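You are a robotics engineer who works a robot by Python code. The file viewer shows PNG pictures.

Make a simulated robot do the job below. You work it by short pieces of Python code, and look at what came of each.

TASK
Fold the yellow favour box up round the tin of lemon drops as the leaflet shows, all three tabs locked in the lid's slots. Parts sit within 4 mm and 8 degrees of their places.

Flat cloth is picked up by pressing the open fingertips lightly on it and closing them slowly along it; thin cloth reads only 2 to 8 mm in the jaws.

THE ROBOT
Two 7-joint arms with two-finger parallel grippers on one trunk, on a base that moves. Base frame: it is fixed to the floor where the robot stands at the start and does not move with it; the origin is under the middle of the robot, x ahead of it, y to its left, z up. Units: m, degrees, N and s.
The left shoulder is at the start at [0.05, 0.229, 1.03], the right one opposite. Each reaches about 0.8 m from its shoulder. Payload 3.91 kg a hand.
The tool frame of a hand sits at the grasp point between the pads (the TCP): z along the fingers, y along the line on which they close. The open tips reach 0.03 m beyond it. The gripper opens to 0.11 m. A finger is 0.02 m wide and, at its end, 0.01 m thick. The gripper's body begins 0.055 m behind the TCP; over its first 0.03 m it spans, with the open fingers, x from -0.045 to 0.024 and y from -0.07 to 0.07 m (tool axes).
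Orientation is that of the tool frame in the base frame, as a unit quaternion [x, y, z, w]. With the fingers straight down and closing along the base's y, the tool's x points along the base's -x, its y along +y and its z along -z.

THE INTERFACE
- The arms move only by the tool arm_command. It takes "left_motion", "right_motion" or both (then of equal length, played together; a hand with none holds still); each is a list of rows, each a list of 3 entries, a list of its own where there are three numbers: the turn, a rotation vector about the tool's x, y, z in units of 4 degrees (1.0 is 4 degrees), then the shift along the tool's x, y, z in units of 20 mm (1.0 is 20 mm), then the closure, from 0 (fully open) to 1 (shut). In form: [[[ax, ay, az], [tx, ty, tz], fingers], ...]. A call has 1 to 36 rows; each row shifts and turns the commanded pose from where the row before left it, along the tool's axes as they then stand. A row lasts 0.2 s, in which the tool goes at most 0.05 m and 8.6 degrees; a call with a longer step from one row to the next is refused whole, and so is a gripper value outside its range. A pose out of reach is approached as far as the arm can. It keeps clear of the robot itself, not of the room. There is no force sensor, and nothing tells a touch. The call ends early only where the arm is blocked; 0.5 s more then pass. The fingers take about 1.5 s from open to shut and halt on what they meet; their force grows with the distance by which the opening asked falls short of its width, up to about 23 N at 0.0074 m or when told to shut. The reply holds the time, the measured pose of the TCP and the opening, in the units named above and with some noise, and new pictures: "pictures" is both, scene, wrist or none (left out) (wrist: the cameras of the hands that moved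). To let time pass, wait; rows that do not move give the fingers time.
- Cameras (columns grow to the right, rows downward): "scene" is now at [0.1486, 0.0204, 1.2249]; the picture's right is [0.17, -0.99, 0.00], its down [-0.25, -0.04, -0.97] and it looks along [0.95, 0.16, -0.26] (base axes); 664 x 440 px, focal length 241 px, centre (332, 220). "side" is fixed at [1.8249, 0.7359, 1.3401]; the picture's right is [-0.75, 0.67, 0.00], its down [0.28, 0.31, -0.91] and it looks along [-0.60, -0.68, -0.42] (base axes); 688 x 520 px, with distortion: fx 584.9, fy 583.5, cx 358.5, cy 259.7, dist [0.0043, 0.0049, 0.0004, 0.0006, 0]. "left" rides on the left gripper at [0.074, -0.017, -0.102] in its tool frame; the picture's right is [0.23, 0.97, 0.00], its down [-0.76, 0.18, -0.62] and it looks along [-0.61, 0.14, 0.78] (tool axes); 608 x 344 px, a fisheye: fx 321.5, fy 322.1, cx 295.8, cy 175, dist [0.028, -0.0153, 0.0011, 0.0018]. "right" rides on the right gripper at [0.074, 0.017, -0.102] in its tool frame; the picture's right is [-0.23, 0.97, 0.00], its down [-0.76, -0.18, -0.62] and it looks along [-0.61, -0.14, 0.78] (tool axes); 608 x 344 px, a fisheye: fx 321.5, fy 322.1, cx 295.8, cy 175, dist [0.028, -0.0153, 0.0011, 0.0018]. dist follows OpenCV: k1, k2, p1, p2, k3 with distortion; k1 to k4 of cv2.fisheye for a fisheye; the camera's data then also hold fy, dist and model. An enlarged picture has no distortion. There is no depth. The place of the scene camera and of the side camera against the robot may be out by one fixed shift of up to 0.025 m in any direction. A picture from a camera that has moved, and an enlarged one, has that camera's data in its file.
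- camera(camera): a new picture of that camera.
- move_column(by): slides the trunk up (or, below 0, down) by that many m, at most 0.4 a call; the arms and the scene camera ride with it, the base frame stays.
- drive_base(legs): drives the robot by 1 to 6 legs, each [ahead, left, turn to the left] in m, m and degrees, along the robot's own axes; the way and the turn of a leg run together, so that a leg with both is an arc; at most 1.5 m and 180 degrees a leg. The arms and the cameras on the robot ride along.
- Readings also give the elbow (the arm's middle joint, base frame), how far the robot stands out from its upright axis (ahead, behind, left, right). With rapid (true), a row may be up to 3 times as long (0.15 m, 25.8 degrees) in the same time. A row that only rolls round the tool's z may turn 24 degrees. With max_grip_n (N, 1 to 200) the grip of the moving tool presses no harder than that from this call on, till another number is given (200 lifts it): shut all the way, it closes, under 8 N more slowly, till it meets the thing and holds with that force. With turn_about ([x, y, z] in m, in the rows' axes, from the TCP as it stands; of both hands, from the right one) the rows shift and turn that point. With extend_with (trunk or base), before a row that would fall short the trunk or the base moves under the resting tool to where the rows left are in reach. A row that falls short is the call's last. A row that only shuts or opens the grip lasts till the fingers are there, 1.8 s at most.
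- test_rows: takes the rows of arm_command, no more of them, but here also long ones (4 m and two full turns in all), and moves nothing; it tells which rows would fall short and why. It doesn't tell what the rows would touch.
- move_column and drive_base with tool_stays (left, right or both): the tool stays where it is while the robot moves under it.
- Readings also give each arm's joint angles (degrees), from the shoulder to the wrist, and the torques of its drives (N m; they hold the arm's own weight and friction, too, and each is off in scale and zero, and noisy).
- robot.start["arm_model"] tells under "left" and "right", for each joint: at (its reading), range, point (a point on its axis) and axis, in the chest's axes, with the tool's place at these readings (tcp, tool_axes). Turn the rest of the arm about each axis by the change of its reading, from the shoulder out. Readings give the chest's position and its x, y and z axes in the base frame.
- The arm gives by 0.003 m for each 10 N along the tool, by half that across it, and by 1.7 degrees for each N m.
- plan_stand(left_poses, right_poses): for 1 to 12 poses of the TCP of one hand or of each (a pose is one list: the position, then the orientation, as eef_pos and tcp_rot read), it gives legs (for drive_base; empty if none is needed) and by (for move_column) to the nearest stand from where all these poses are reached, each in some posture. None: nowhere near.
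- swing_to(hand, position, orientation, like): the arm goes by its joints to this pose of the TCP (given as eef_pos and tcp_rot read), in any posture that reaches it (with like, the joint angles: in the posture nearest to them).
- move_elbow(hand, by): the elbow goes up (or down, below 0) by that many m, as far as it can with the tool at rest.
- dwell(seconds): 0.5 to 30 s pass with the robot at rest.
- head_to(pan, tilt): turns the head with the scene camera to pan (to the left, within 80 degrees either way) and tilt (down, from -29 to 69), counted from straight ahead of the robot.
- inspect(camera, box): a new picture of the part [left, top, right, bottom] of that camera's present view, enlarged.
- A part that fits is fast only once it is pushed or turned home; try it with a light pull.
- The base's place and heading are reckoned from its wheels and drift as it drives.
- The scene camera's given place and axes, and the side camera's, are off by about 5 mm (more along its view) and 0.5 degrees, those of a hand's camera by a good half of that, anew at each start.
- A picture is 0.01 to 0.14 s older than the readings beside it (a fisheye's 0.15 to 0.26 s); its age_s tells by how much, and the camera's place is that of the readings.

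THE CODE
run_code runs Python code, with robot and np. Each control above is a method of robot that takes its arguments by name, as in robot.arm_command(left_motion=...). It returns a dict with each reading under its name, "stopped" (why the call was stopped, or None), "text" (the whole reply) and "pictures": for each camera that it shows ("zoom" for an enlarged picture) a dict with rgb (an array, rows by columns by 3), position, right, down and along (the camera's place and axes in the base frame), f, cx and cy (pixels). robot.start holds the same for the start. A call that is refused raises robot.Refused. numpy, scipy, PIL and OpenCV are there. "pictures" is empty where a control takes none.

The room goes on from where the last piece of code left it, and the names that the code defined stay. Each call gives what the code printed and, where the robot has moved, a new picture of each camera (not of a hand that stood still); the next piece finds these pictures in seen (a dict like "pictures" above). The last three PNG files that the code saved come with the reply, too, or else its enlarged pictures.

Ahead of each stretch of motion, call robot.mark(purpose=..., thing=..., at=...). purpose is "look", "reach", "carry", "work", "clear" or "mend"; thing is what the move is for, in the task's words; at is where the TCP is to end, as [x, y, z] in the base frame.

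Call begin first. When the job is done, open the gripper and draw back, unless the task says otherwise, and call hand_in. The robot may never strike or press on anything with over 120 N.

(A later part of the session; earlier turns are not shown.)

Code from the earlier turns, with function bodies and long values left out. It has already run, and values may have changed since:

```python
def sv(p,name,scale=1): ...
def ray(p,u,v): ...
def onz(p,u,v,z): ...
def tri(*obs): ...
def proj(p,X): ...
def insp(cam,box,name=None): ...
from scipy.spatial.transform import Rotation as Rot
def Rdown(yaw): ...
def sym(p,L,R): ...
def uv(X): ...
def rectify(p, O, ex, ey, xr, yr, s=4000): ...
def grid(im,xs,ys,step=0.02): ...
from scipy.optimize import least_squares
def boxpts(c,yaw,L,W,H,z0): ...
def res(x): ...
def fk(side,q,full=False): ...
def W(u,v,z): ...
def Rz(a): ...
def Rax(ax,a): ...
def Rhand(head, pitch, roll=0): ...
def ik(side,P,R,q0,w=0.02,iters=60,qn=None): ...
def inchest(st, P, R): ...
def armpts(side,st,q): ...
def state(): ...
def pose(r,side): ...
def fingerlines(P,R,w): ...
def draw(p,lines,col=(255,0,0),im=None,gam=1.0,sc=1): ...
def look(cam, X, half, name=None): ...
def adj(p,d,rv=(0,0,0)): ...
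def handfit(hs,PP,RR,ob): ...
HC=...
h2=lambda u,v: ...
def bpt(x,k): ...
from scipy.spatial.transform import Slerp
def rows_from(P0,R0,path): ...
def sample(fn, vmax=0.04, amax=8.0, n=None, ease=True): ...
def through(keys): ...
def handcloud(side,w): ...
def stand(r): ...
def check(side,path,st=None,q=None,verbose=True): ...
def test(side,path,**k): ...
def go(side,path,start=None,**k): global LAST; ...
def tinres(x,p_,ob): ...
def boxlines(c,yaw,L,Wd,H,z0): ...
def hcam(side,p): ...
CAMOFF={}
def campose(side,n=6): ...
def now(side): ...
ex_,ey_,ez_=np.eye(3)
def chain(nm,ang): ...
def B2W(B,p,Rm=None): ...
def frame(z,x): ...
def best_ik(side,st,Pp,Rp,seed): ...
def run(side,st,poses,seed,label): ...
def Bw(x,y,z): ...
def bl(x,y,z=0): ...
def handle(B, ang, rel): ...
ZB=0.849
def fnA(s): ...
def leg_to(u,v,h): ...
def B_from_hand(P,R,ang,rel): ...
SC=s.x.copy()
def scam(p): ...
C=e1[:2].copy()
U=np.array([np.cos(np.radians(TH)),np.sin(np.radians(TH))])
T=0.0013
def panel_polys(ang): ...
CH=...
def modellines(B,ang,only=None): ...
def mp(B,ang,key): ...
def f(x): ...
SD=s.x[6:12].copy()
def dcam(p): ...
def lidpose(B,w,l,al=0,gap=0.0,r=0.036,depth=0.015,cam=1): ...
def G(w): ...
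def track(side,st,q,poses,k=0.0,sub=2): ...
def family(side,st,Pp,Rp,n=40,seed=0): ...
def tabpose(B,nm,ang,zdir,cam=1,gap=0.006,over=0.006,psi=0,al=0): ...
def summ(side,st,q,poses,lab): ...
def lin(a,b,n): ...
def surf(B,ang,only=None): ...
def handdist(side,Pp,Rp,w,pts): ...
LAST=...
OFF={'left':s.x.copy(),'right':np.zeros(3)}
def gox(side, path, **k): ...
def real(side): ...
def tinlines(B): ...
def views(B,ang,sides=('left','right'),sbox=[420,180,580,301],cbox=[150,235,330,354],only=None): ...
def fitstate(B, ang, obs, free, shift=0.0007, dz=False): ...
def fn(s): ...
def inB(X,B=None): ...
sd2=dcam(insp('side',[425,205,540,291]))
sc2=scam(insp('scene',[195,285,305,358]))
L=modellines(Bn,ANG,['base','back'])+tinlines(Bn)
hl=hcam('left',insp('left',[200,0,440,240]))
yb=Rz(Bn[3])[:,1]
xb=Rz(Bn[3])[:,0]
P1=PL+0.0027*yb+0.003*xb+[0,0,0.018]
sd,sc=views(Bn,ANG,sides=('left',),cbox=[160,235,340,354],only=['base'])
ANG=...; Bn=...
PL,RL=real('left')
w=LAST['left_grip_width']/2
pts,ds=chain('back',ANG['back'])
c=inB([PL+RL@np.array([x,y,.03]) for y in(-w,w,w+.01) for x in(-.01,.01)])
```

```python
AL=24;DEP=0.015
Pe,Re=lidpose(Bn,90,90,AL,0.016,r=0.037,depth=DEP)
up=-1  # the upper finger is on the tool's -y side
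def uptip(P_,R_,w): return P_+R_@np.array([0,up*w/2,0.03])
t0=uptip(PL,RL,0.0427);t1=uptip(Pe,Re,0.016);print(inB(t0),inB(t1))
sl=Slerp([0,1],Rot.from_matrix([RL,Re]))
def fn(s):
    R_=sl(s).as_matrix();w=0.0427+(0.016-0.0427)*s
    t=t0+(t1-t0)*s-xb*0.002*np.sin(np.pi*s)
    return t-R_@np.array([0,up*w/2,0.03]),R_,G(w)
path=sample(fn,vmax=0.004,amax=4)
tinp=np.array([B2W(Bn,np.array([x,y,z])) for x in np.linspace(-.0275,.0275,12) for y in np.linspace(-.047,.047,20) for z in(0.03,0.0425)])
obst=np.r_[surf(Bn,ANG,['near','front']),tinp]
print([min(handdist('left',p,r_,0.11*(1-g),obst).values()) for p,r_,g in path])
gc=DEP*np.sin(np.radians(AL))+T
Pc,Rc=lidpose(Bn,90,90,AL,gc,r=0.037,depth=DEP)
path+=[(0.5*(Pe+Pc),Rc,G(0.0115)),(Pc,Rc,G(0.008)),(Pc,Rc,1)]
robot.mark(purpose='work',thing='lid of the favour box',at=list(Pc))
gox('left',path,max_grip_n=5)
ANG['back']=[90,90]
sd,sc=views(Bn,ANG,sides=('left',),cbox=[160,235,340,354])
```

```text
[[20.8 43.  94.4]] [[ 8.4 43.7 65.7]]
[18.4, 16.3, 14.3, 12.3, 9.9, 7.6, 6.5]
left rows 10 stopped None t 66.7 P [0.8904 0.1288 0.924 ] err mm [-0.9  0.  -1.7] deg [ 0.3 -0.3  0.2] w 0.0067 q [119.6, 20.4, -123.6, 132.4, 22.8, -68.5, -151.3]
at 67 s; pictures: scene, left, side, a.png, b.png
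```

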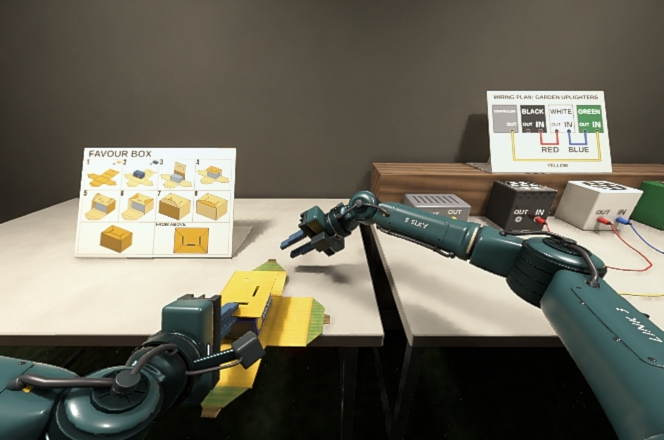

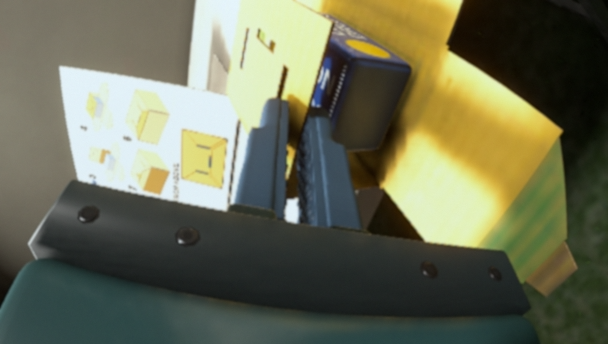

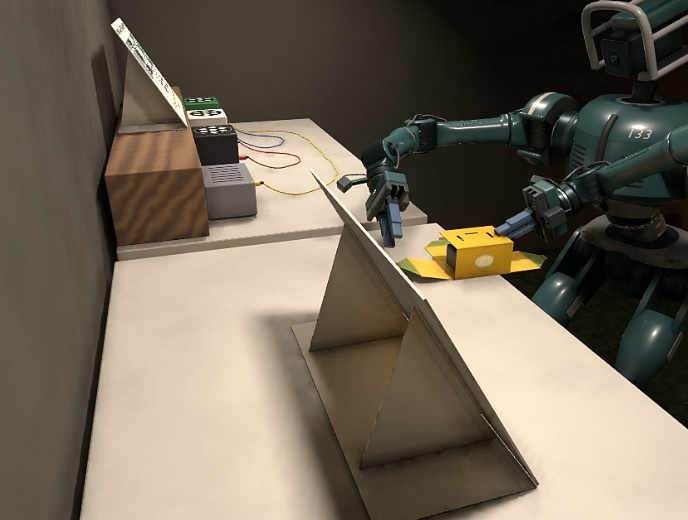

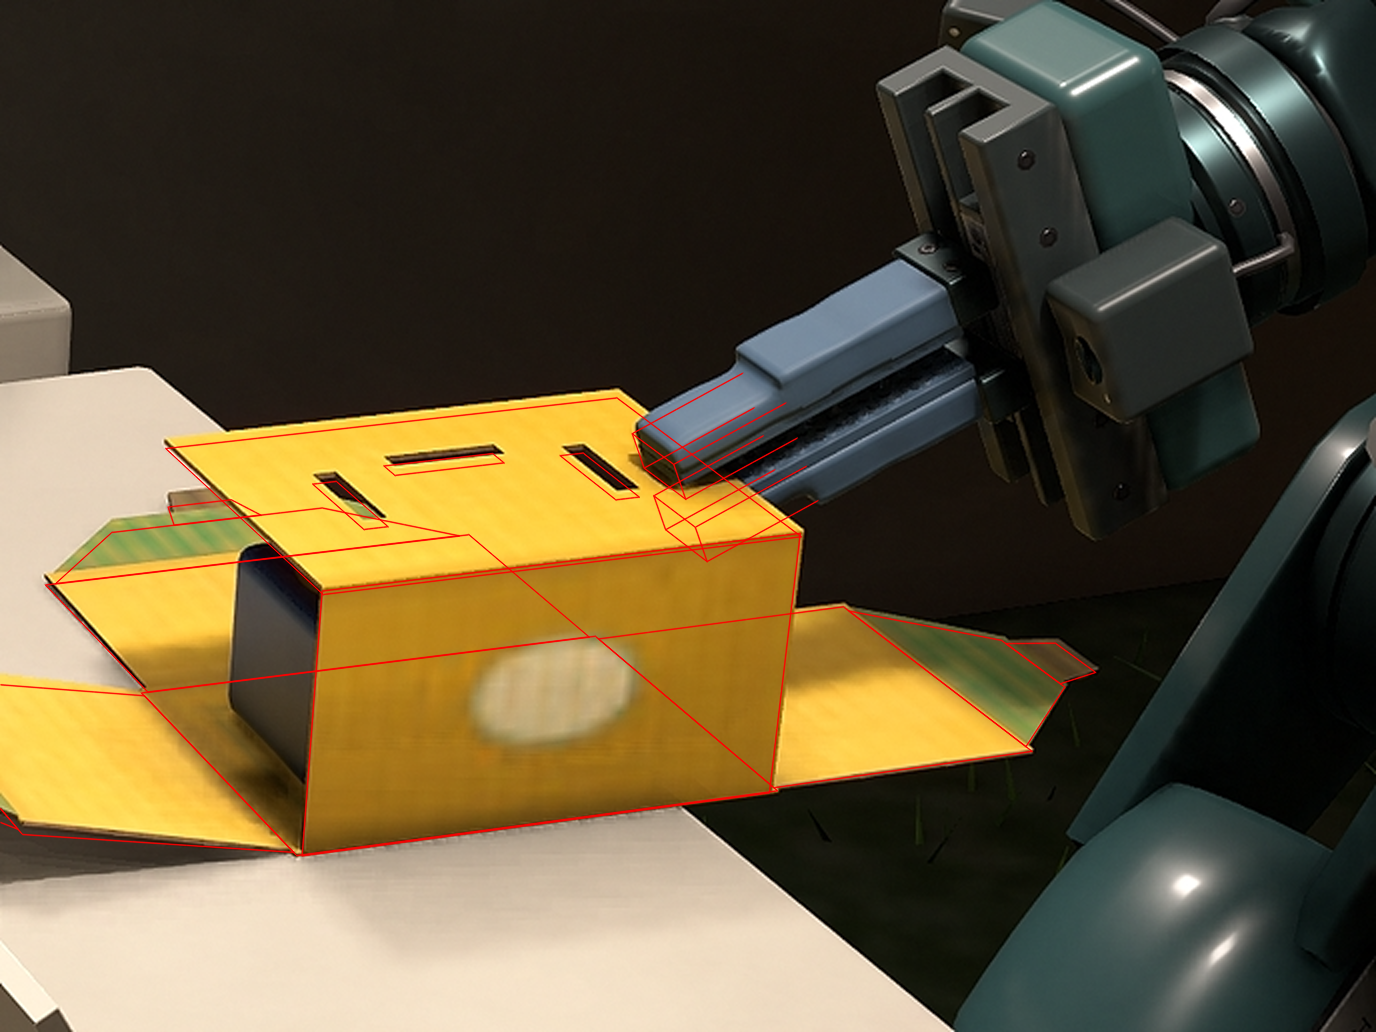

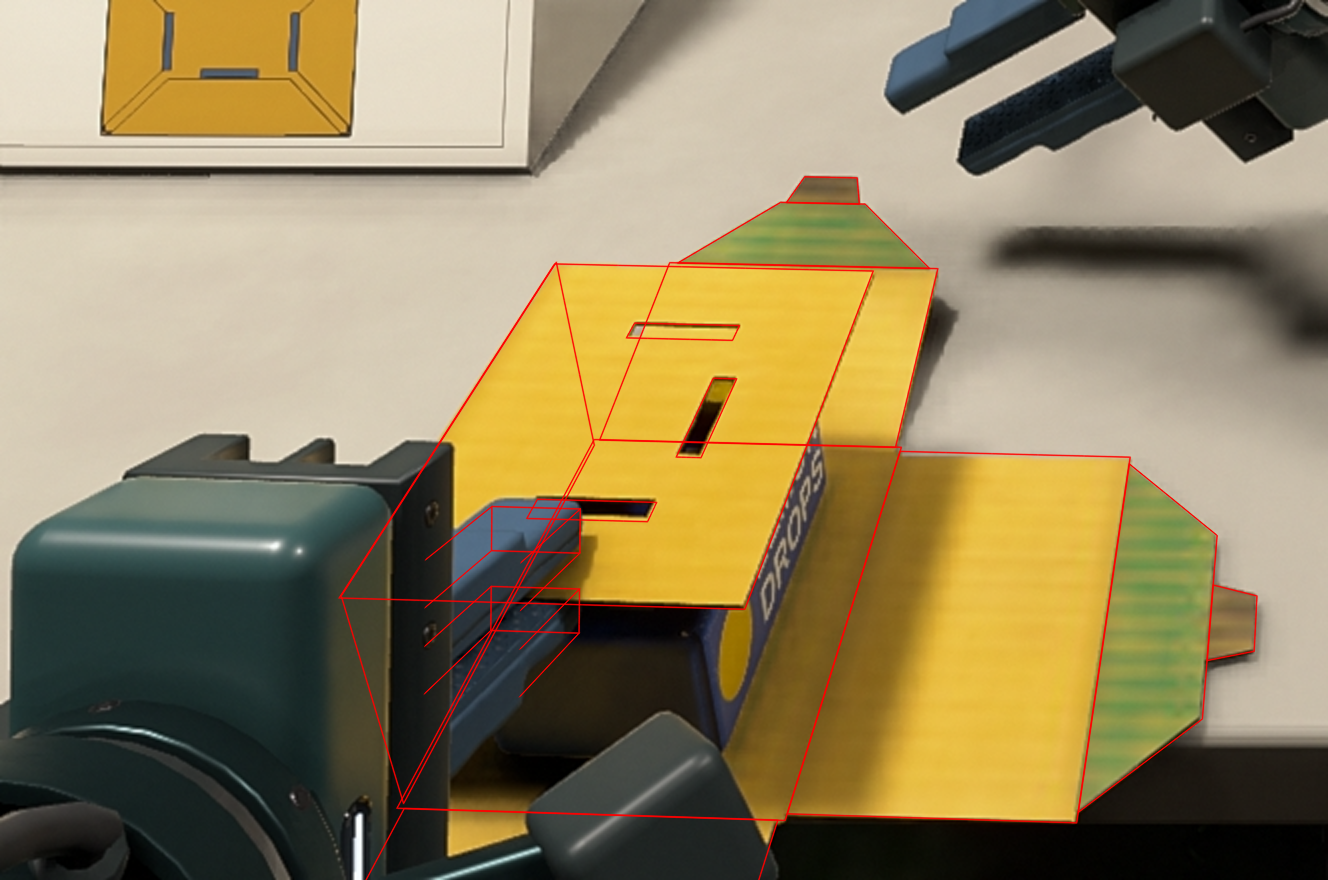

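```python
Pr,Rr=real('right');w=LAST['right_grip_width']
sd=dcam(insp('side',[345,205,460,291]));sc=scam(insp('scene',[235,215,345,288]))
L=modellines(Bn,ANG,['far'])+fingerlines(Pr,Rr,w+0.0014)
sv(draw(sd,L,sc=2,gam=0.7),'a.png');sv(draw(sc,L,sc=2,gam=0.7),'b.png')
hr=hcam('right',insp('right',[220,50,400,230]));sv(draw(hr,L,sc=2,gam=0.7),'c.png')
```

```text
at 67 s; pictures: a.png, b.png, c.png
```

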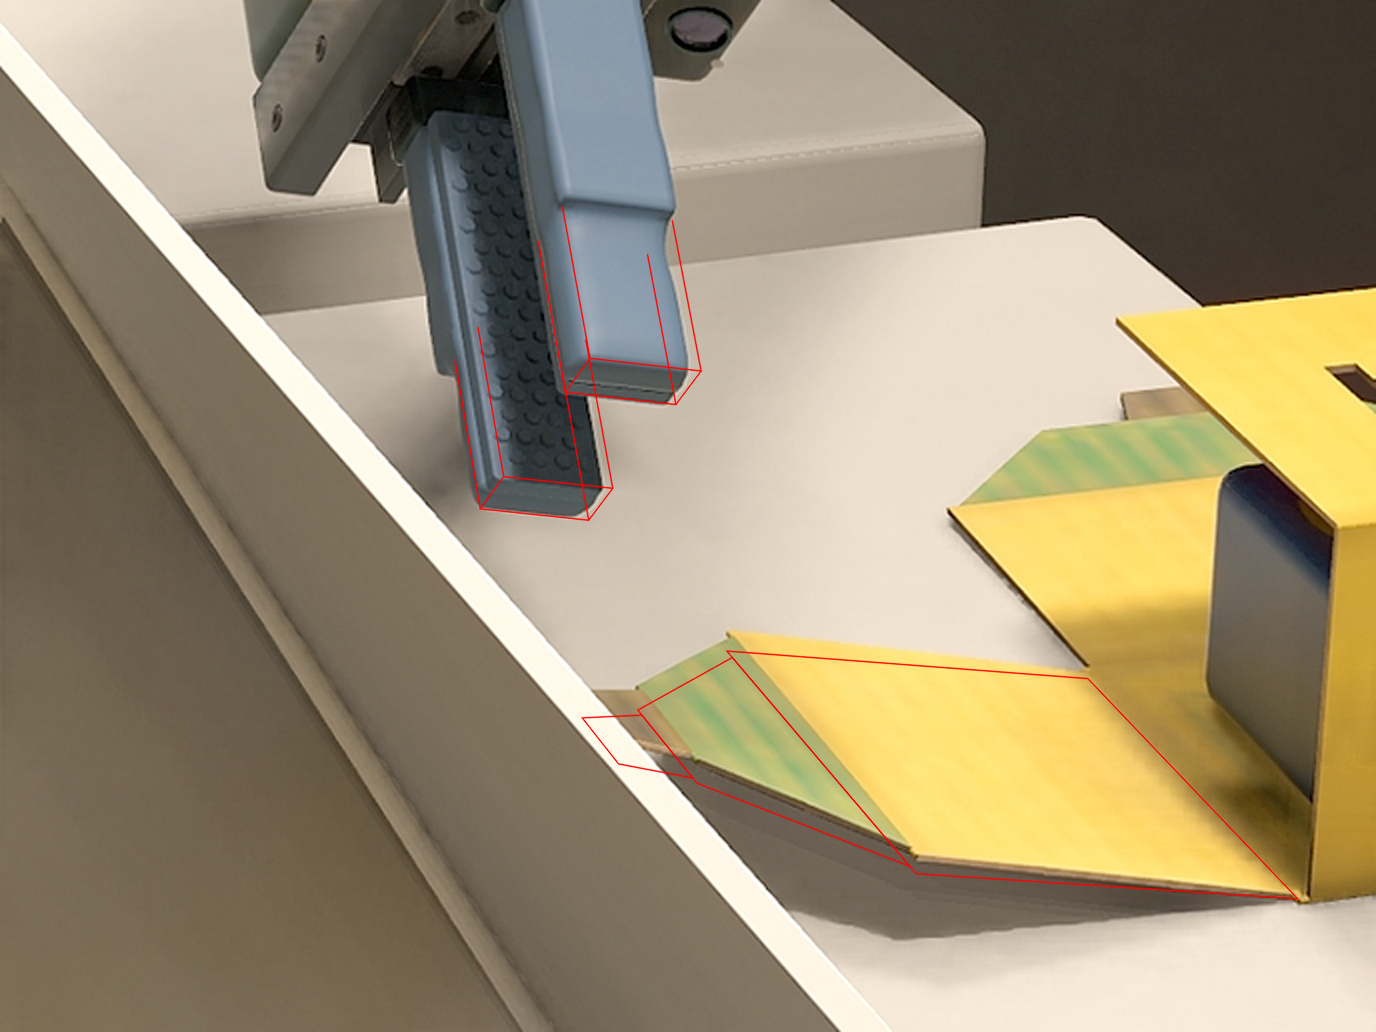

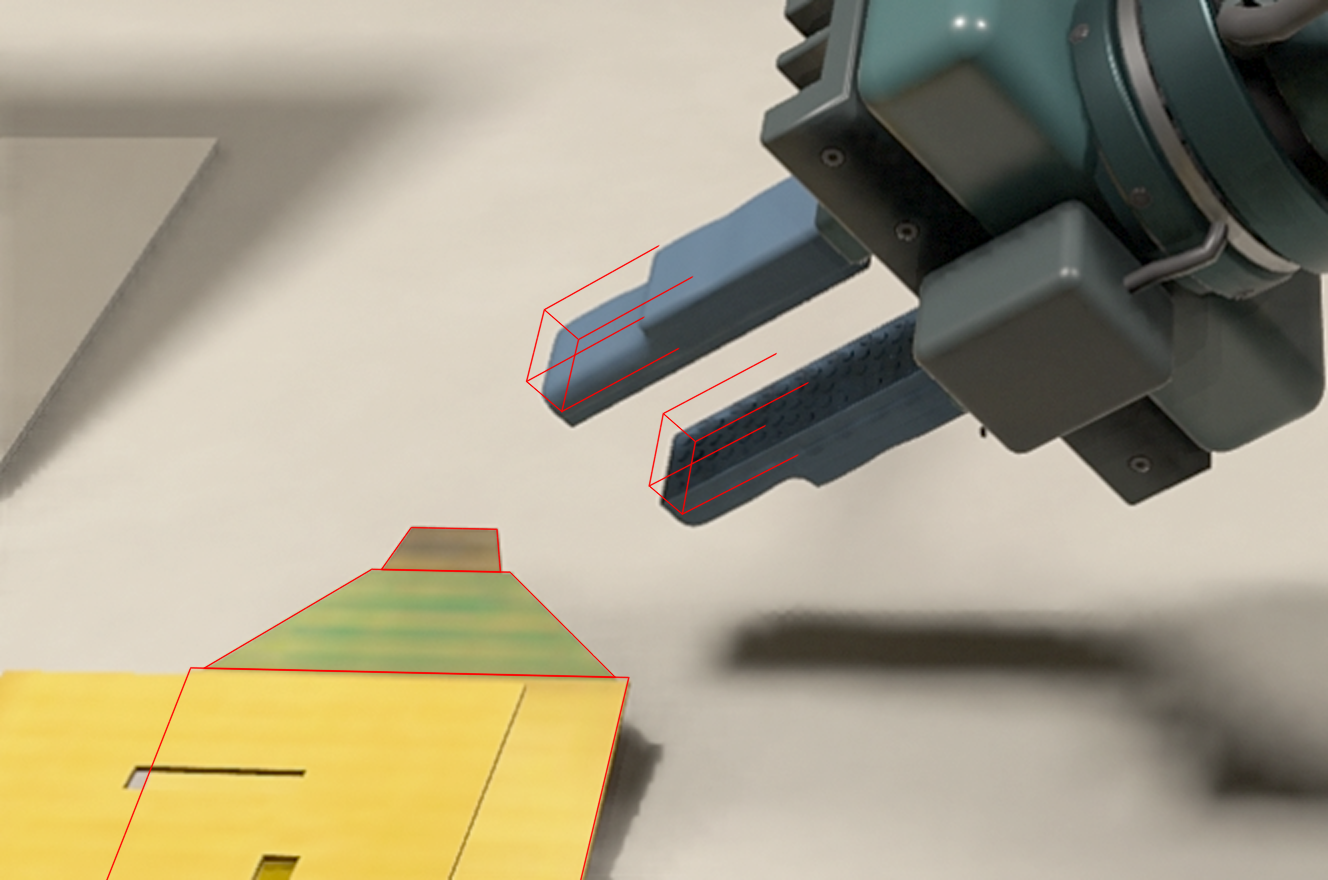

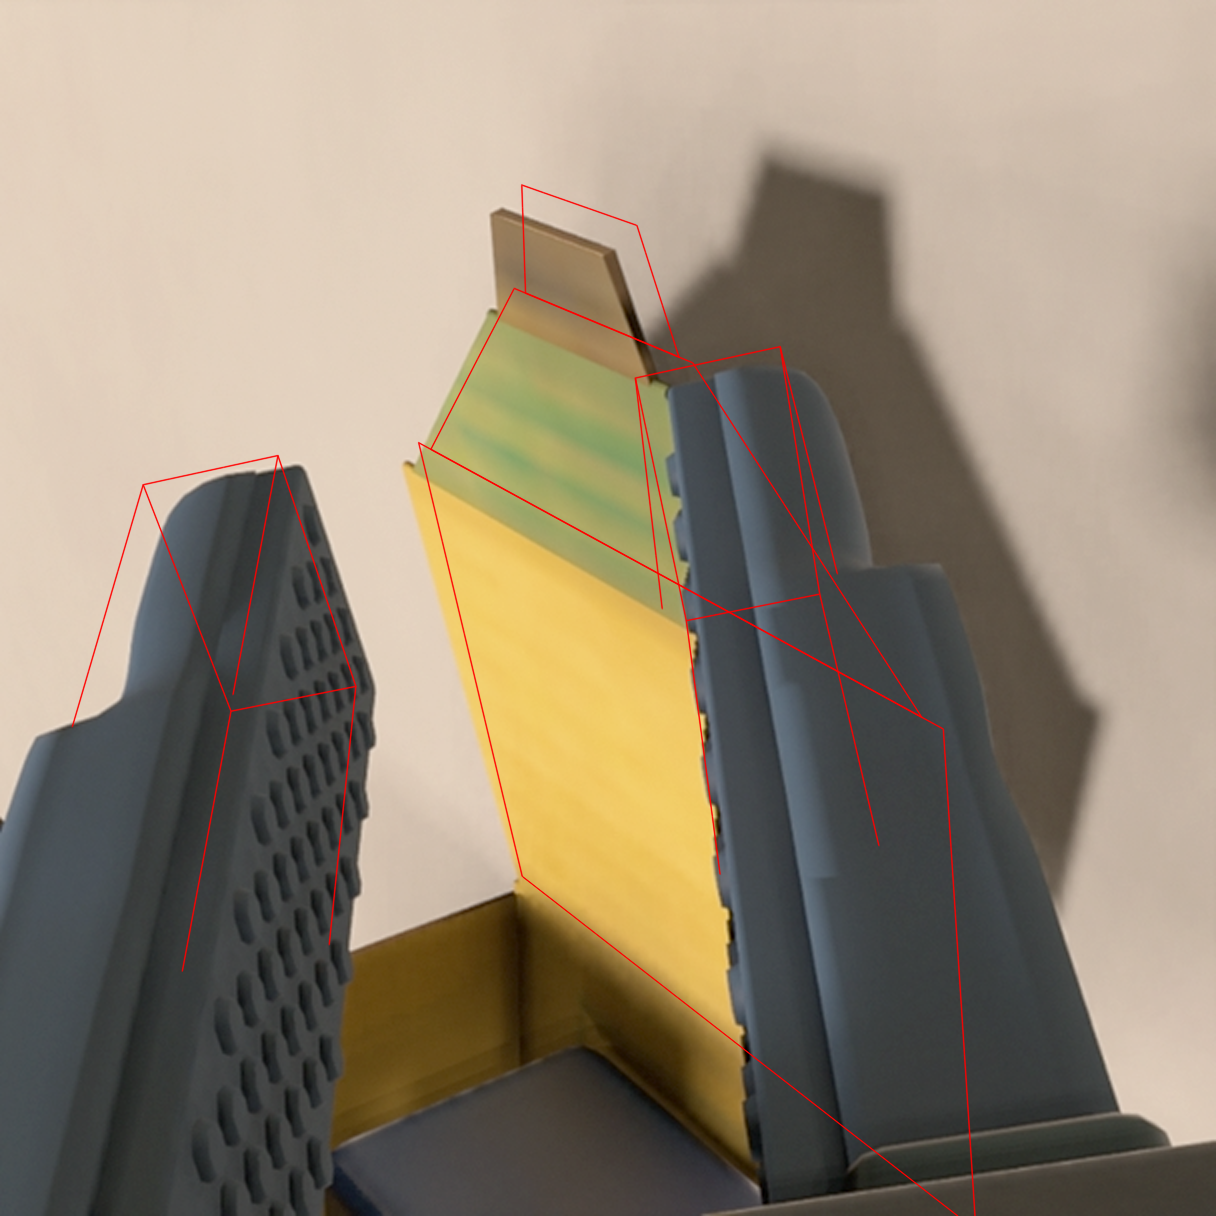

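```python
def corner(ang,key,pp=None):
    # key=(panel,corner) on the inner face, or (panel,corner,'o') on the outer face
    pp=pp or panel_polys(ang);X=pp[key[0]][key[1]]
    if len(key)>2:
        k=key[0]
        if k=='base': n=-ez_
        else:
            nm,i=('back',1) if k[0]=='s' else (k[:-1],int(k[-1]))
            n=np.cross(np.cross(ez_,CH[nm][0]),chain(nm,ang[nm])[1][i])
        X=X+n*T*(0.5 if key[2]=='m' else 1)
    return X
NOM={'right':(np.array([0.074,0.017,-0.102]),CAMOFF['right'][1]),'left':(np.array([0.074,-0.017,-0.102]),CAMOFF['left'][1])}
HX={s_:np.r_[CAMOFF[s_][0]-NOM[s_][0]+HC[s_],0,0,0] for s_ in NOM}
def hc(side,p,Pp,Rp,x=None):
    x=HX[side] if x is None else x;q=dict(p);Rc=Rp@Rot.from_rotvec(x[3:]).as_matrix()@NOM[side][1]
    q['position']=Pp+Rp@(NOM[side][0]+x[:3]);q['right'],q['down'],q['along']=Rc.T;return q
sdw=dcam(insp('side',[420,180,580,301]));scw=scam(insp('scene',[160,235,340,354]))
obsd={('far0',2):(727,633),('far0',1):(918,857),('far1',2):(637,688),('far1',1):(699,759),('base',1):(1297,899),('front0',1):(948,510),('back1',2,'o'):(1116,319),('back1',3,'o'):(1335,527)}
obsc={('far0',2):(628,678),('far2',1):(411,527),('far2',2):(497,529),('far1',1):(372,569),('far1',2):(510,572),('back1',2,'o'):(527,685),('back1',3,'o'):(4,672)}
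obsdw={('back1',2,'o'):(164,441),('back1',1,'o'):(616,390),('back1',0,'o'):(802,532),('base',1):(297,852),('base',0):(778,789),('near0',2):(1033,748),('near0',1):(846,604)}
obscw={('front0',1):(1130,459),('front0',2):(1076,820),('base',3):(786,824),('back1',1,'o'):(745,602),('far0',2):(937,269),('front2',1):(1256,596),('front2',2):(1254,652)}
obh={('far2',1):(491,214),('far2',2):(602,254),('far0',1):(404,464),('far1',1):(488,313)}
w=LAST['right_grip_width']/2+0.0007
print(inB([Pr+Rr@np.array([x,y,.03]) for y in(-w,w) for x in(-.01,.01)]))
fo=[('sd',[.01,w,.03],(498,476)),('sd',[-.01,w,.03],(602,487)),('sd',[.01,-w,.03],(562,393)),('sd',[-.01,-w,.03],(668,403)),('sc',[-.01,-w,.03],(572,427)),('sc',[.01,w,.03],(676,434)),('sc',[-.01,w,.03],(661,503))]
fh=[([.01,-w,.03],(302,464)),([.01,w,.03],(668,389)),([-.01,-w,.03],(375,690))]
def f(x):
    B=np.r_[x[:2],ZB+x[2],x[3]];an=dict(ANG);an['back']=list(x[4:6]);an['far']=[x[6],x[7],0];an['near']=[x[8],0,0]
    A=lambda p:adj(p,x[9:12],x[12:15]);S_=lambda p:adj(p,x[15:18],x[18:21]);Pq=Pr+x[21:24];hx=HX['right']+x[24:30];H=hc('right',hr,Pq,Rr,hx)
    pp=panel_polys(an);o=[]
    for p,ob,sg in((A(sd),obsd,1),(A(sdw),obsdw,1),(S_(sc),obsc,1),(S_(scw),obscw,1),(H,obh,2)):
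        o.append((proj(p,[B2W(B,corner(an,k,pp)) for k in ob])-np.array([h2(*c) for c in ob.values()])).ravel()/sg)
    for k,X,c in fo: o.append((proj(A(sd) if k=='sd' else S_(sc),Pq+Rr@np.array(X))[0]-h2(*c))/1.3)
    for X,c in fh: o.append((proj(H,Pq+Rr@np.array(X))[0]-h2(*c))/2)
    return np.r_[np.concatenate(o),x[2]/0.001,x[9:12]/0.004,x[12:15]/0.004,x[15:18]/0.005,x[18:21]/0.008,x[21:24]/0.0015,x[24:27]/0.002,x[27:30]/0.005]
s=least_squares(f,np.r_[Bn[:2],0,Bn[3],90,90,13.5,0,0,np.zeros(21)],x_scale=np.r_[[.001]*3,[1]*6,[.001]*21]);x=s.x
print(x[:9]);print((x[9:]*1000).reshape(-1,3).round(1));print(s.fun.round(1))
```

```text
[[ -31.6 -142.1   65.5]
 [ -31.  -161.6   70.2]
 [ -46.1 -147.5   45.1]
 [ -45.5 -166.9   49.8]]
[ 0.9527  0.0927  0.0002 63.8295 90.2308 90.0949 13.4951  0.59    0.541 ]
[[ -2.3  -0.4   4.4]
 [  5.4  -1.7   1.8]
 [ -3.5   1.5  -1.5]
 [  0.9 -11.2   0.3]
 [  0.6  -0.1  -0.9]
 [ -0.4   0.3  -0.7]
 [  2.5   5.2  -2.3]]
[ 0.3 -0.5 -1.  -0.1  1.2 -0.7 -0.4  0.6  0.9  0.4 -0.3  2.1  0.3  0.2  1.1 -1.2  0.5 -0.4  0.8  0.3 -0.1 -1.4 -1.3  0.5 -0.6 -0.  -0.3  0.6 -0.9
 -0.7  0.5  0.5 -0.   0.1 -0.2 -0.2 -0.1  0.5 -0.   0.1 -1.1 -1.   1.  -0.4  0.2  0.5  0.2  1.1 -0.2 -1.7  0.2  1.5  0.4  0.2  0.3  0.4 -0.1 -0.2
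 -0.3 -0.6  0.1 -0.1 -0.4 -0.6 -0.2 -0.1 -0.8 -0.1  1.2  0.2 -1.7 -0.4  0.1  0.6  0.3  0.5 -1.  -1.3 -0.5 -0.2  0.6 -0.  -1.1 -0.3  1.2  1.4  0.2
 -0.6 -0.1  1.1  1.3 -0.4  0.4 -0.7  0.3 -0.3  0.1 -1.4  0.   0.4 -0.1 -0.6 -0.2  0.2 -0.4  0.5  1.  -0.5]
at 67 s; pictures: 180_zoom.png, 181_zoom.png
```

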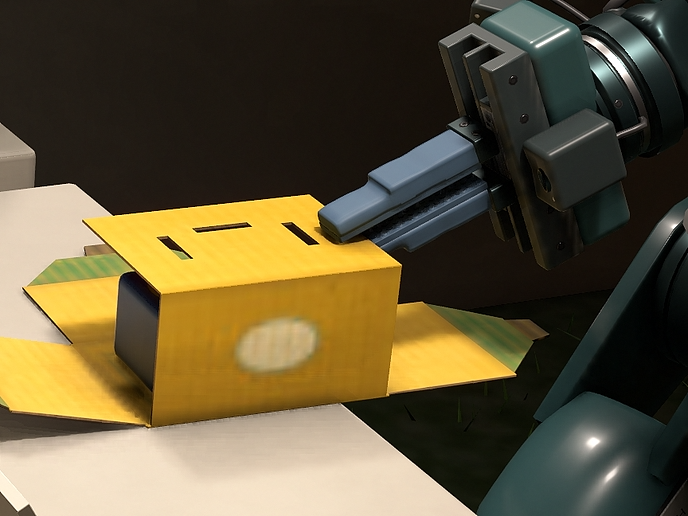

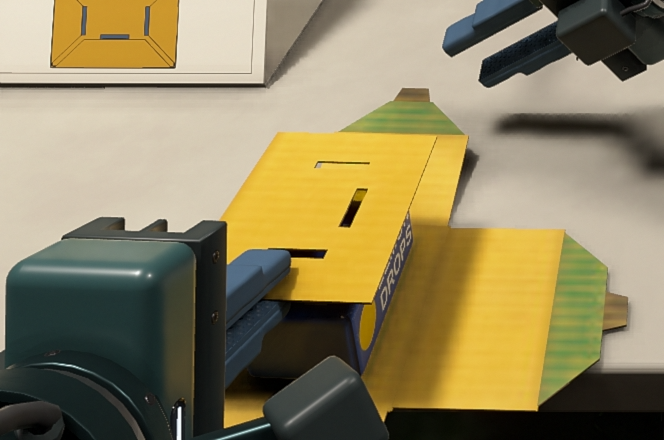

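```python
SD=SD+x[9:15];SC=SC+x[15:21];OFF['right']=x[21:24].copy();HX['right']=HX['right']+x[24:30]
OFF['left']=OFF['left']+np.array([0.001,0.0015,0.0015]);ZB=ZB+x[2];ZT=ZB-T
Bn=np.r_[x[:2],ZB,x[3]];ANG['back']=list(x[4:6]);ANG['far']=[x[6],x[7],0];ANG['near']=[x[8],0,0]
def tabpose(B,nm,ang,zdir,cam=1,gap=0.005,over=0.005,psi=10,al=0,off=0.0):
    pts,ds=chain(nm,ang);e=ds[2];o=CH[nm][0];n=np.cross(np.cross(ez_,o),e)  # n: outer face
    c,s_=np.cos(np.radians(psi)),np.sin(np.radians(psi))
    Rm=frame(zdir*c-e*s_,cam*e);xe=Rm[:,0]*cam
    tip=pts[2]+gap*e+zdir*over+0.01*xe+off*n          # gap, over: place of the pad's inner tip corner
    if al: Rm=Rax(np.cross(Rm[:,2],n),al)@Rm
    return B2W(B,tip-0.03*Rm[:,2],Rm)
def tabl(side,p,r_,w):
    c=p+handcloud(side,w)@r_.T;on=(c[:,:2]-C)@U>-0.003
    return round(float(c[on,2].min()-ZT)*1000,1) if on.any() else 99
def tinpts(B): return np.array([B2W(B,np.array([x,y,z])) for x in np.linspace(-.0275,.0275,12) for y in np.linspace(-.047,.047,20) for z in(0.02,0.03,0.0425)])
def lefthand():
    p,r_=real('left');return p+handcloud('left',LAST['left_grip_width'])@r_.T
Pr,Rr=real('right')
a0=ANG['far'];Ps,Rs=tabpose(Bn,'far',a0,ex_,al=37,over=0.003,off=-0.0005)
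app=sample(through([(0,Pr,Rr,G(.018)),(0.55,Ps-0.025*Rs[:,2],Rs,G(.018)),(1,Ps,Rs,G(.018))]),vmax=0.012,amax=5)
ob0=np.r_[surf(Bn,ANG),tinpts(Bn)]
for p,r_,g in app: print(handdist('right',p,r_,0.018,ob0),tabl('right',p,r_,0.018))
def chs(s): D=62*s;return [a0[0]+0.8*D,a0[1]+0.14*D,0.06*D]
def fn(s):
    al=37*np.clip(1-s/0.85,0,1)**1.0;g=0.018 if al>27 else 0.014 if al>18 else 0.010 if al>8 else 0.006
    return (*tabpose(Bn,'far',chs(s),ex_,al=al,over=0.003+0.003*s,off=-0.0005-0.0015*s),G(g))
scoop=sample(fn,vmax=0.015,amax=6)
ob1=np.r_[surf(Bn,ANG,['back','front','near']),tinpts(Bn),lefthand()]
print([(min(handdist('right',p,r_,0.11*(1-g),ob1).values()),tabl('right',p,r_,0.11*(1-g))) for p,r_,g in scoop])
bend=[(*tabpose(Bn,'far',a,ex_,gap=0.0055,over=0.006),1) for a in np.linspace(chs(1),[62,20,113],10)]
for (p,r_,g),a in zip(bend,np.linspace(chs(1),[62,20,113],10)):
    print(a.round(),min(handdist('right',p,r_,0.001,ob1).values()),tabl('right',p,r_,0.001),handdist('right',p,r_,0.0013,surf(Bn,{**ANG,'far':a},['far0','far1'])))
test('right',[(p-OFF['right'],r_,g) for p,r_,g in app+scoop+bend])
```

```text
{'body': 80.4, 'cam': 169.3, 'f+': 29.2, 'f-': 39.3} 37.9
{'body': 78.3, 'cam': 165.1, 'f+': 24.2, 'f-': 32.8} 33.6
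{'body': 76.0, 'cam': 156.5, 'f+': 17.3, 'f-': 24.9} 28.2
{'body': 70.3, 'cam': 146.9, 'f+': 6.8, 'f-': 17.7} 21.7
{'body': 58.7, 'cam': 136.6, 'f+': 1.0, 'f-': 10.7} 14.5
{'body': 52.9, 'cam': 131.2, 'f+': 1.0, 'f-': 7.1} 10.6
[(60.4, 14.2), (56.8, 21.4), (53.8, 25.6), (51.5, 27.9), (49.8, 30.7), (48.6, 34.1), (48.0, 38.0), (47.8, 42.7), (47.9, 48.0), (48.2, 53.9), (46.4, 59.1), (42.2, 64.6), (40.1, 67.2)]
[63.  9.  4.] 42.5 67.2 {'body': 42.0, 'cam': 131.7, 'f+': 5.6, 'f-': 5.5}
[63. 10. 16.] 37.9 72.6 {'body': 41.7, 'cam': 131.6, 'f+': 5.5, 'f-': 5.3}
[63. 12. 28.] 33.5 67.9 {'body': 41.1, 'cam': 131.5, 'f+': 5.4, 'f-': 5.2}
[63. 13. 40.] 29.6 62.7 {'body': 40.5, 'cam': 131.1, 'f+': 5.2, 'f-': 5.1}
[63. 14. 52.] 26.7 48.3 {'body': 39.8, 'cam': 129.7, 'f+': 5.1, 'f-': 5.0}
[62. 15. 64.] 23.6 36.0 {'body': 39.0, 'cam': 126.0, 'f+': 5.0, 'f-': 5.0}
[62. 16. 77.] 18.4 26.4 {'body': 37.7, 'cam': 121.7, 'f+': 5.0, 'f-': 4.9}
[62. 18. 89.] 11.6 20.0 {'body': 34.8, 'cam': 117.0, 'f+': 4.9, 'f-': 4.9}
[ 62.  19. 101.] 4.4 15.4 {'body': 31.6, 'cam': 109.7, 'f+': 4.9, 'f-': 2.7}
[ 62.  20. 113.] 2.7 3.2 {'body': 28.1, 'cam': 98.9, 'f+': 4.7, 'f-': 0.1}
every row is in reach
at 67 s; pictures: scene, side
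```

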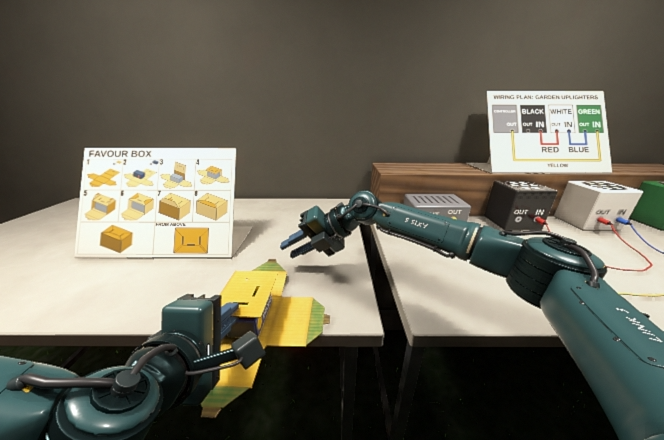

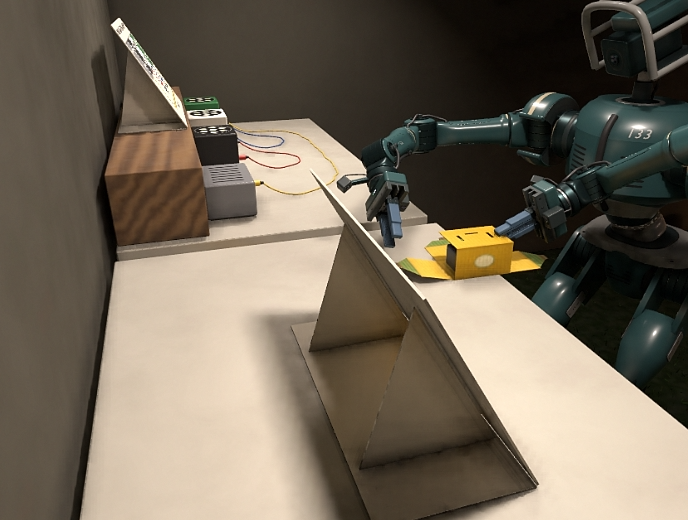

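```python
Ps,Rs=tabpose(Bn,'far',a0,ex_,al=37,over=0.003,off=0.001)
nrm=Rs[:,1]
app=sample(through([(0,Pr,Rr,G(.018)),(0.55,Ps-0.025*Rs[:,2]+0.002*nrm,Rs,G(.018)),(1,Ps,Rs,G(.018))]),vmax=0.011,amax=5)
print([(min(handdist('right',p,r_,0.018,ob0).values()),tabl('right',p,r_,0.018)) for p,r_,g in app])
robot.mark(purpose='reach',thing='far side tab of the favour box',at=list(Ps))
gox('right',app,max_grip_n=20)
def views2(B,ang,side='right',X=None,hbox=[200,20,420,240],only=None,half=0.07,show=True,gam=0.8):
    Pp,Rp=real(side);X=Pp+0.03*Rp[:,2] if X is None else X
    sd=dcam(look('side',X-SD[:3],half));sc=scam(look('scene',X-SC[:3],half));h=hc(side,insp(side,hbox),Pp,Rp)
    L=(modellines(B,ang,only)+fingerlines(Pp,Rp,LAST[side+'_grip_width']+0.0014)) if show else []
    sv(draw(sd,L,sc=2,gam=gam),'a.png');sv(draw(sc,L,sc=2,gam=gam),'b.png');sv(draw(h,L,sc=2,gam=gam),'c.png');return sd,sc,h
sd,sc,hr=views2(Bn,ANG,only=['far'])
```

```text
[(29.5, 37.5), (25.4, 33.1), (20.1, 28.2), (13.4, 22.8), (5.0, 17.3), (2.9, 11.9), (2.2, 9.1)]
right rows 7 stopped None t 68.4 P [1.0946 0.0033 0.8928] err mm [ 0.8  1.2 -0.3] deg [-0.3 -0.2 -0. ] w 0.0181 q [83.4, 30.1, -80.7, 59.4, -61.1, 53.6, 22.0]
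at 68 s; pictures: scene, right, side, a.png, b.png, c.png
```

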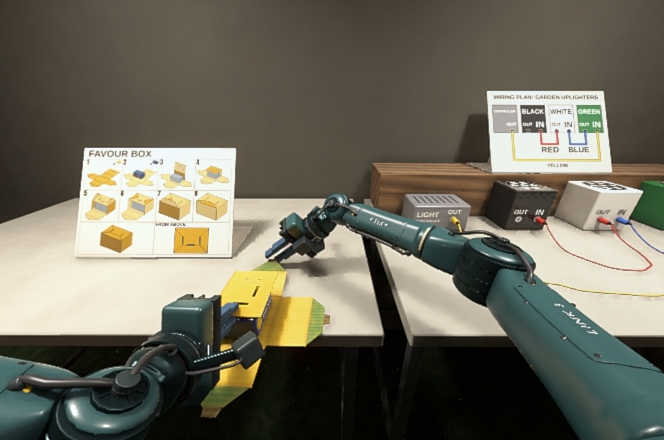

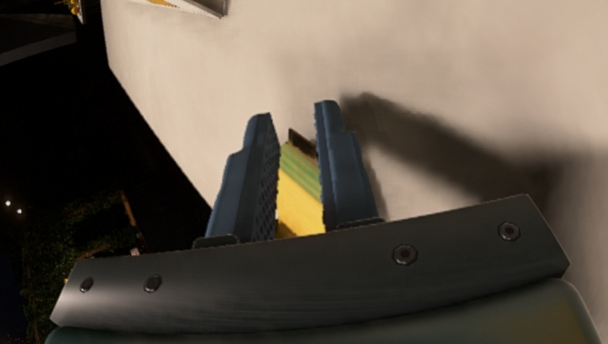

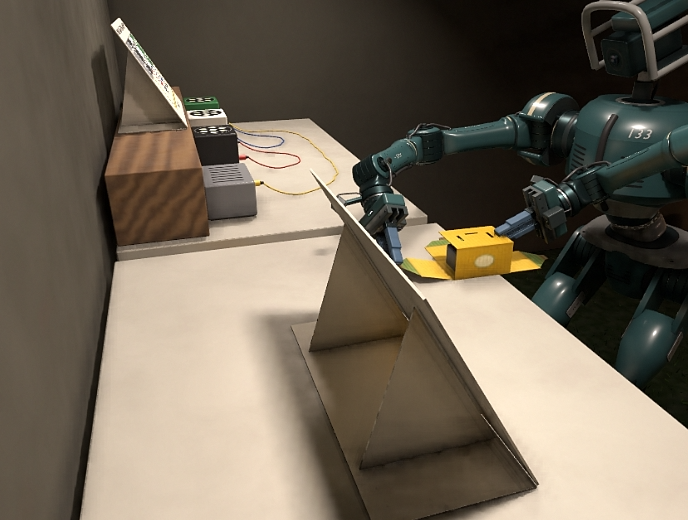

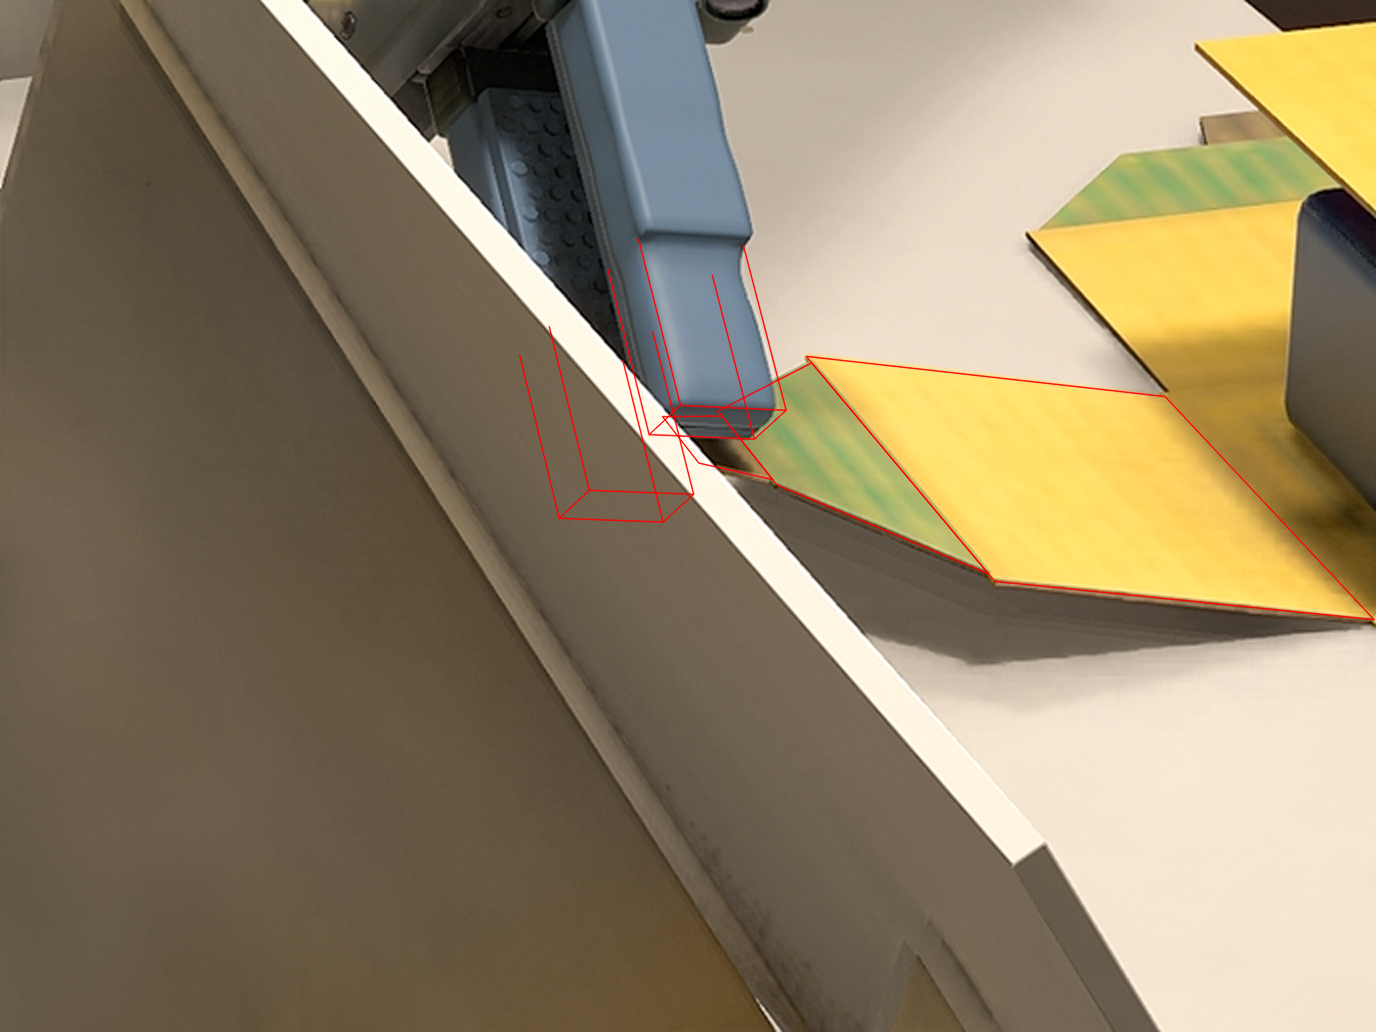

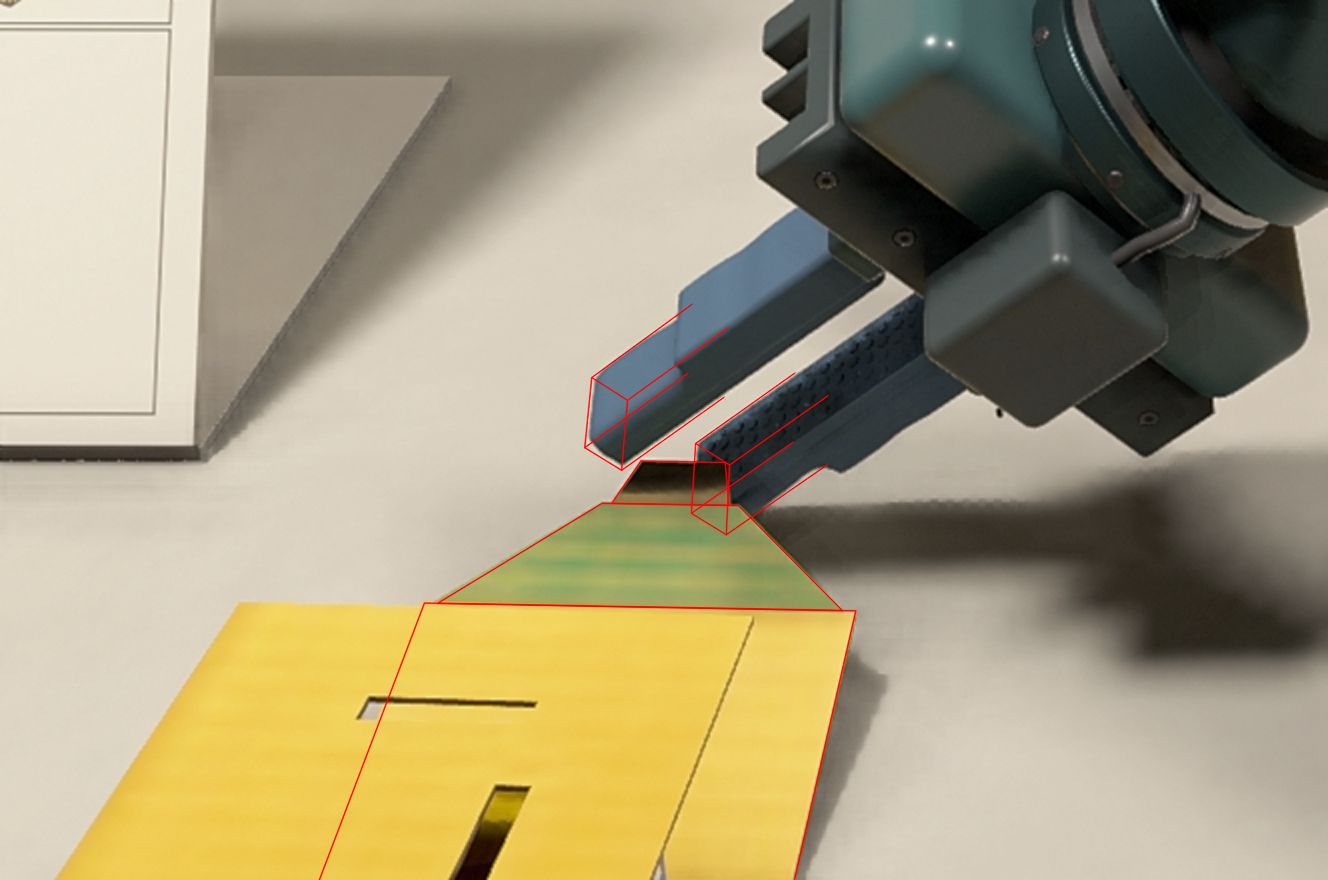

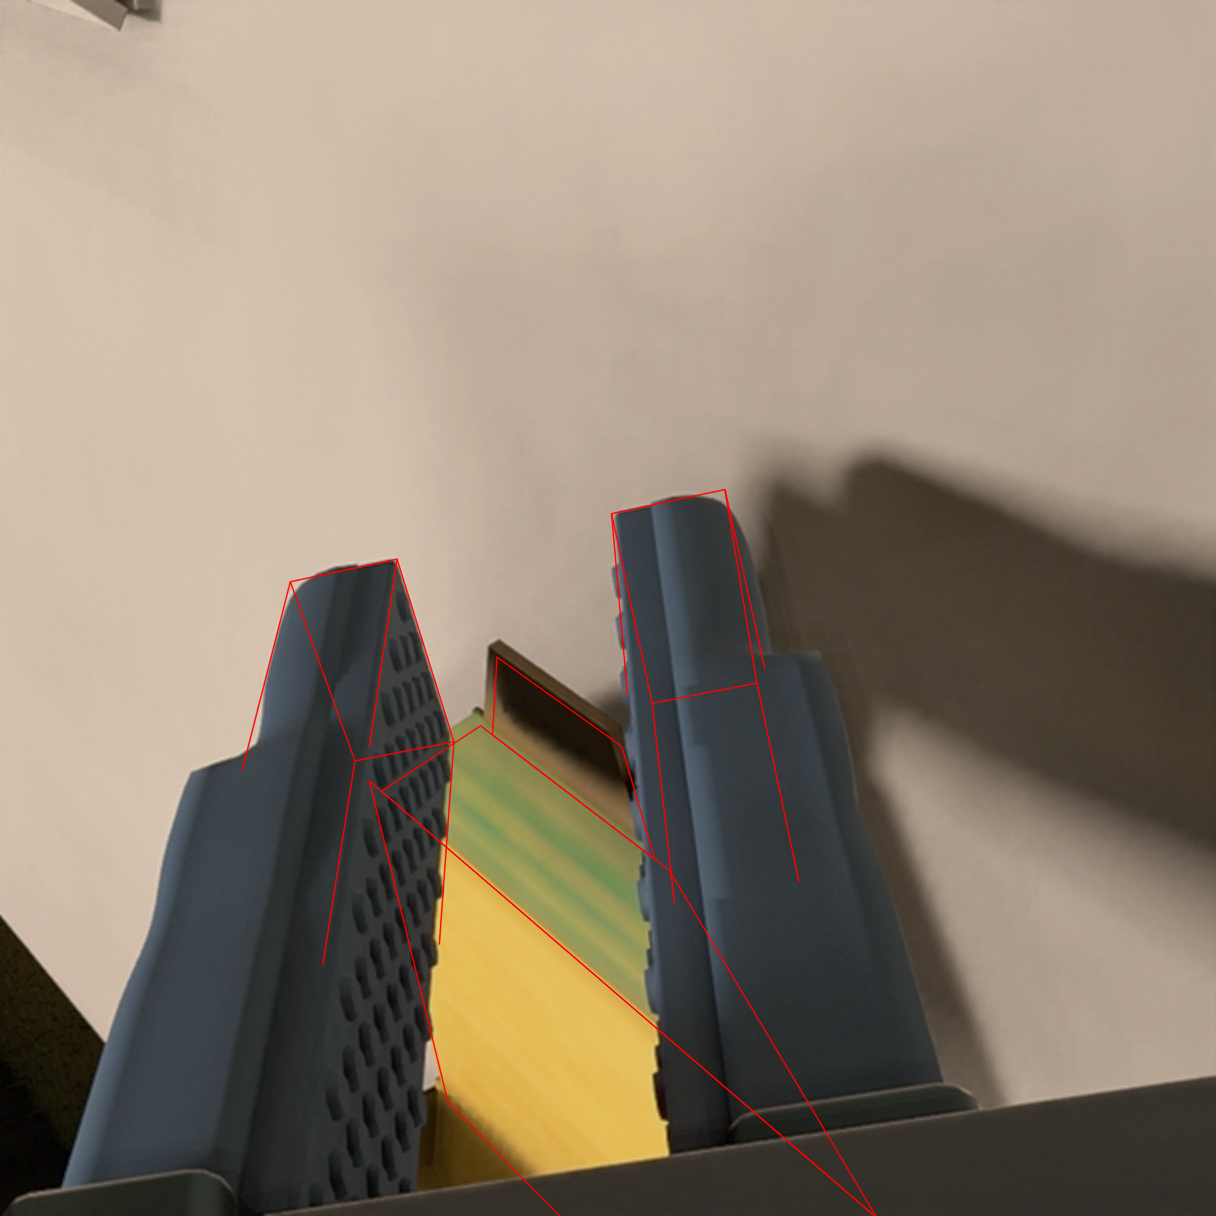

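```python
def chs(s): D=70*s;return [a0[0]+0.70*D,a0[1]+0.17*D,0.13*D]
def fn(s):
    al=37*np.clip(1-s/0.85,0,1);g=0.018 if al>27 else 0.014 if al>18 else 0.010 if al>8 else 0.006
    return (*tabpose(Bn,'far',chs(s),ex_,al=al,gap=0.005-0.0015*min(1,s*12),over=0.003+0.003*s,off=0.001-0.002*min(1,s*10)-0.001*s),G(g))
scoop=sample(fn,vmax=0.012,amax=6)
print([(min(handdist('right',p,r_,0.11*(1-g),ob1).values()),tabl('right',p,r_,0.11*(1-g))) for p,r_,g in scoop])
robot.mark(purpose='work',thing='far side wall of the favour box',at=list(scoop[-1][0]))
gox('right',scoop)
ANG['far']=chs(1);print(ANG['far'])
sd,sc,hr=views2(Bn,ANG,only=['far'])
```

```text
[(59.5, 13.1), (54.8, 20.7), (51.5, 25.5), (48.9, 27.7), (47.0, 30.5), (45.9, 33.8), (45.3, 37.9), (45.3, 42.6), (45.7, 48.1), (46.3, 54.1), (45.0, 56.8), (41.3, 60.7), (37.3, 66.0), (35.5, 68.5)]
right rows 14 stopped None t 71.6 P [1.0309 0.0279 0.9554] err mm [-0.4 -1.6  0.9] deg [0.2 0.1 0.3] w 0.0052 q [61.5, 38.9, -53.3, 84.2, -57.8, 41.5, -48.9]
[np.float64(62.495111347857396), np.float64(12.489987686028078), 9.1]
at 72 s; pictures: scene, right, side, a.png, b.png, c.png
```

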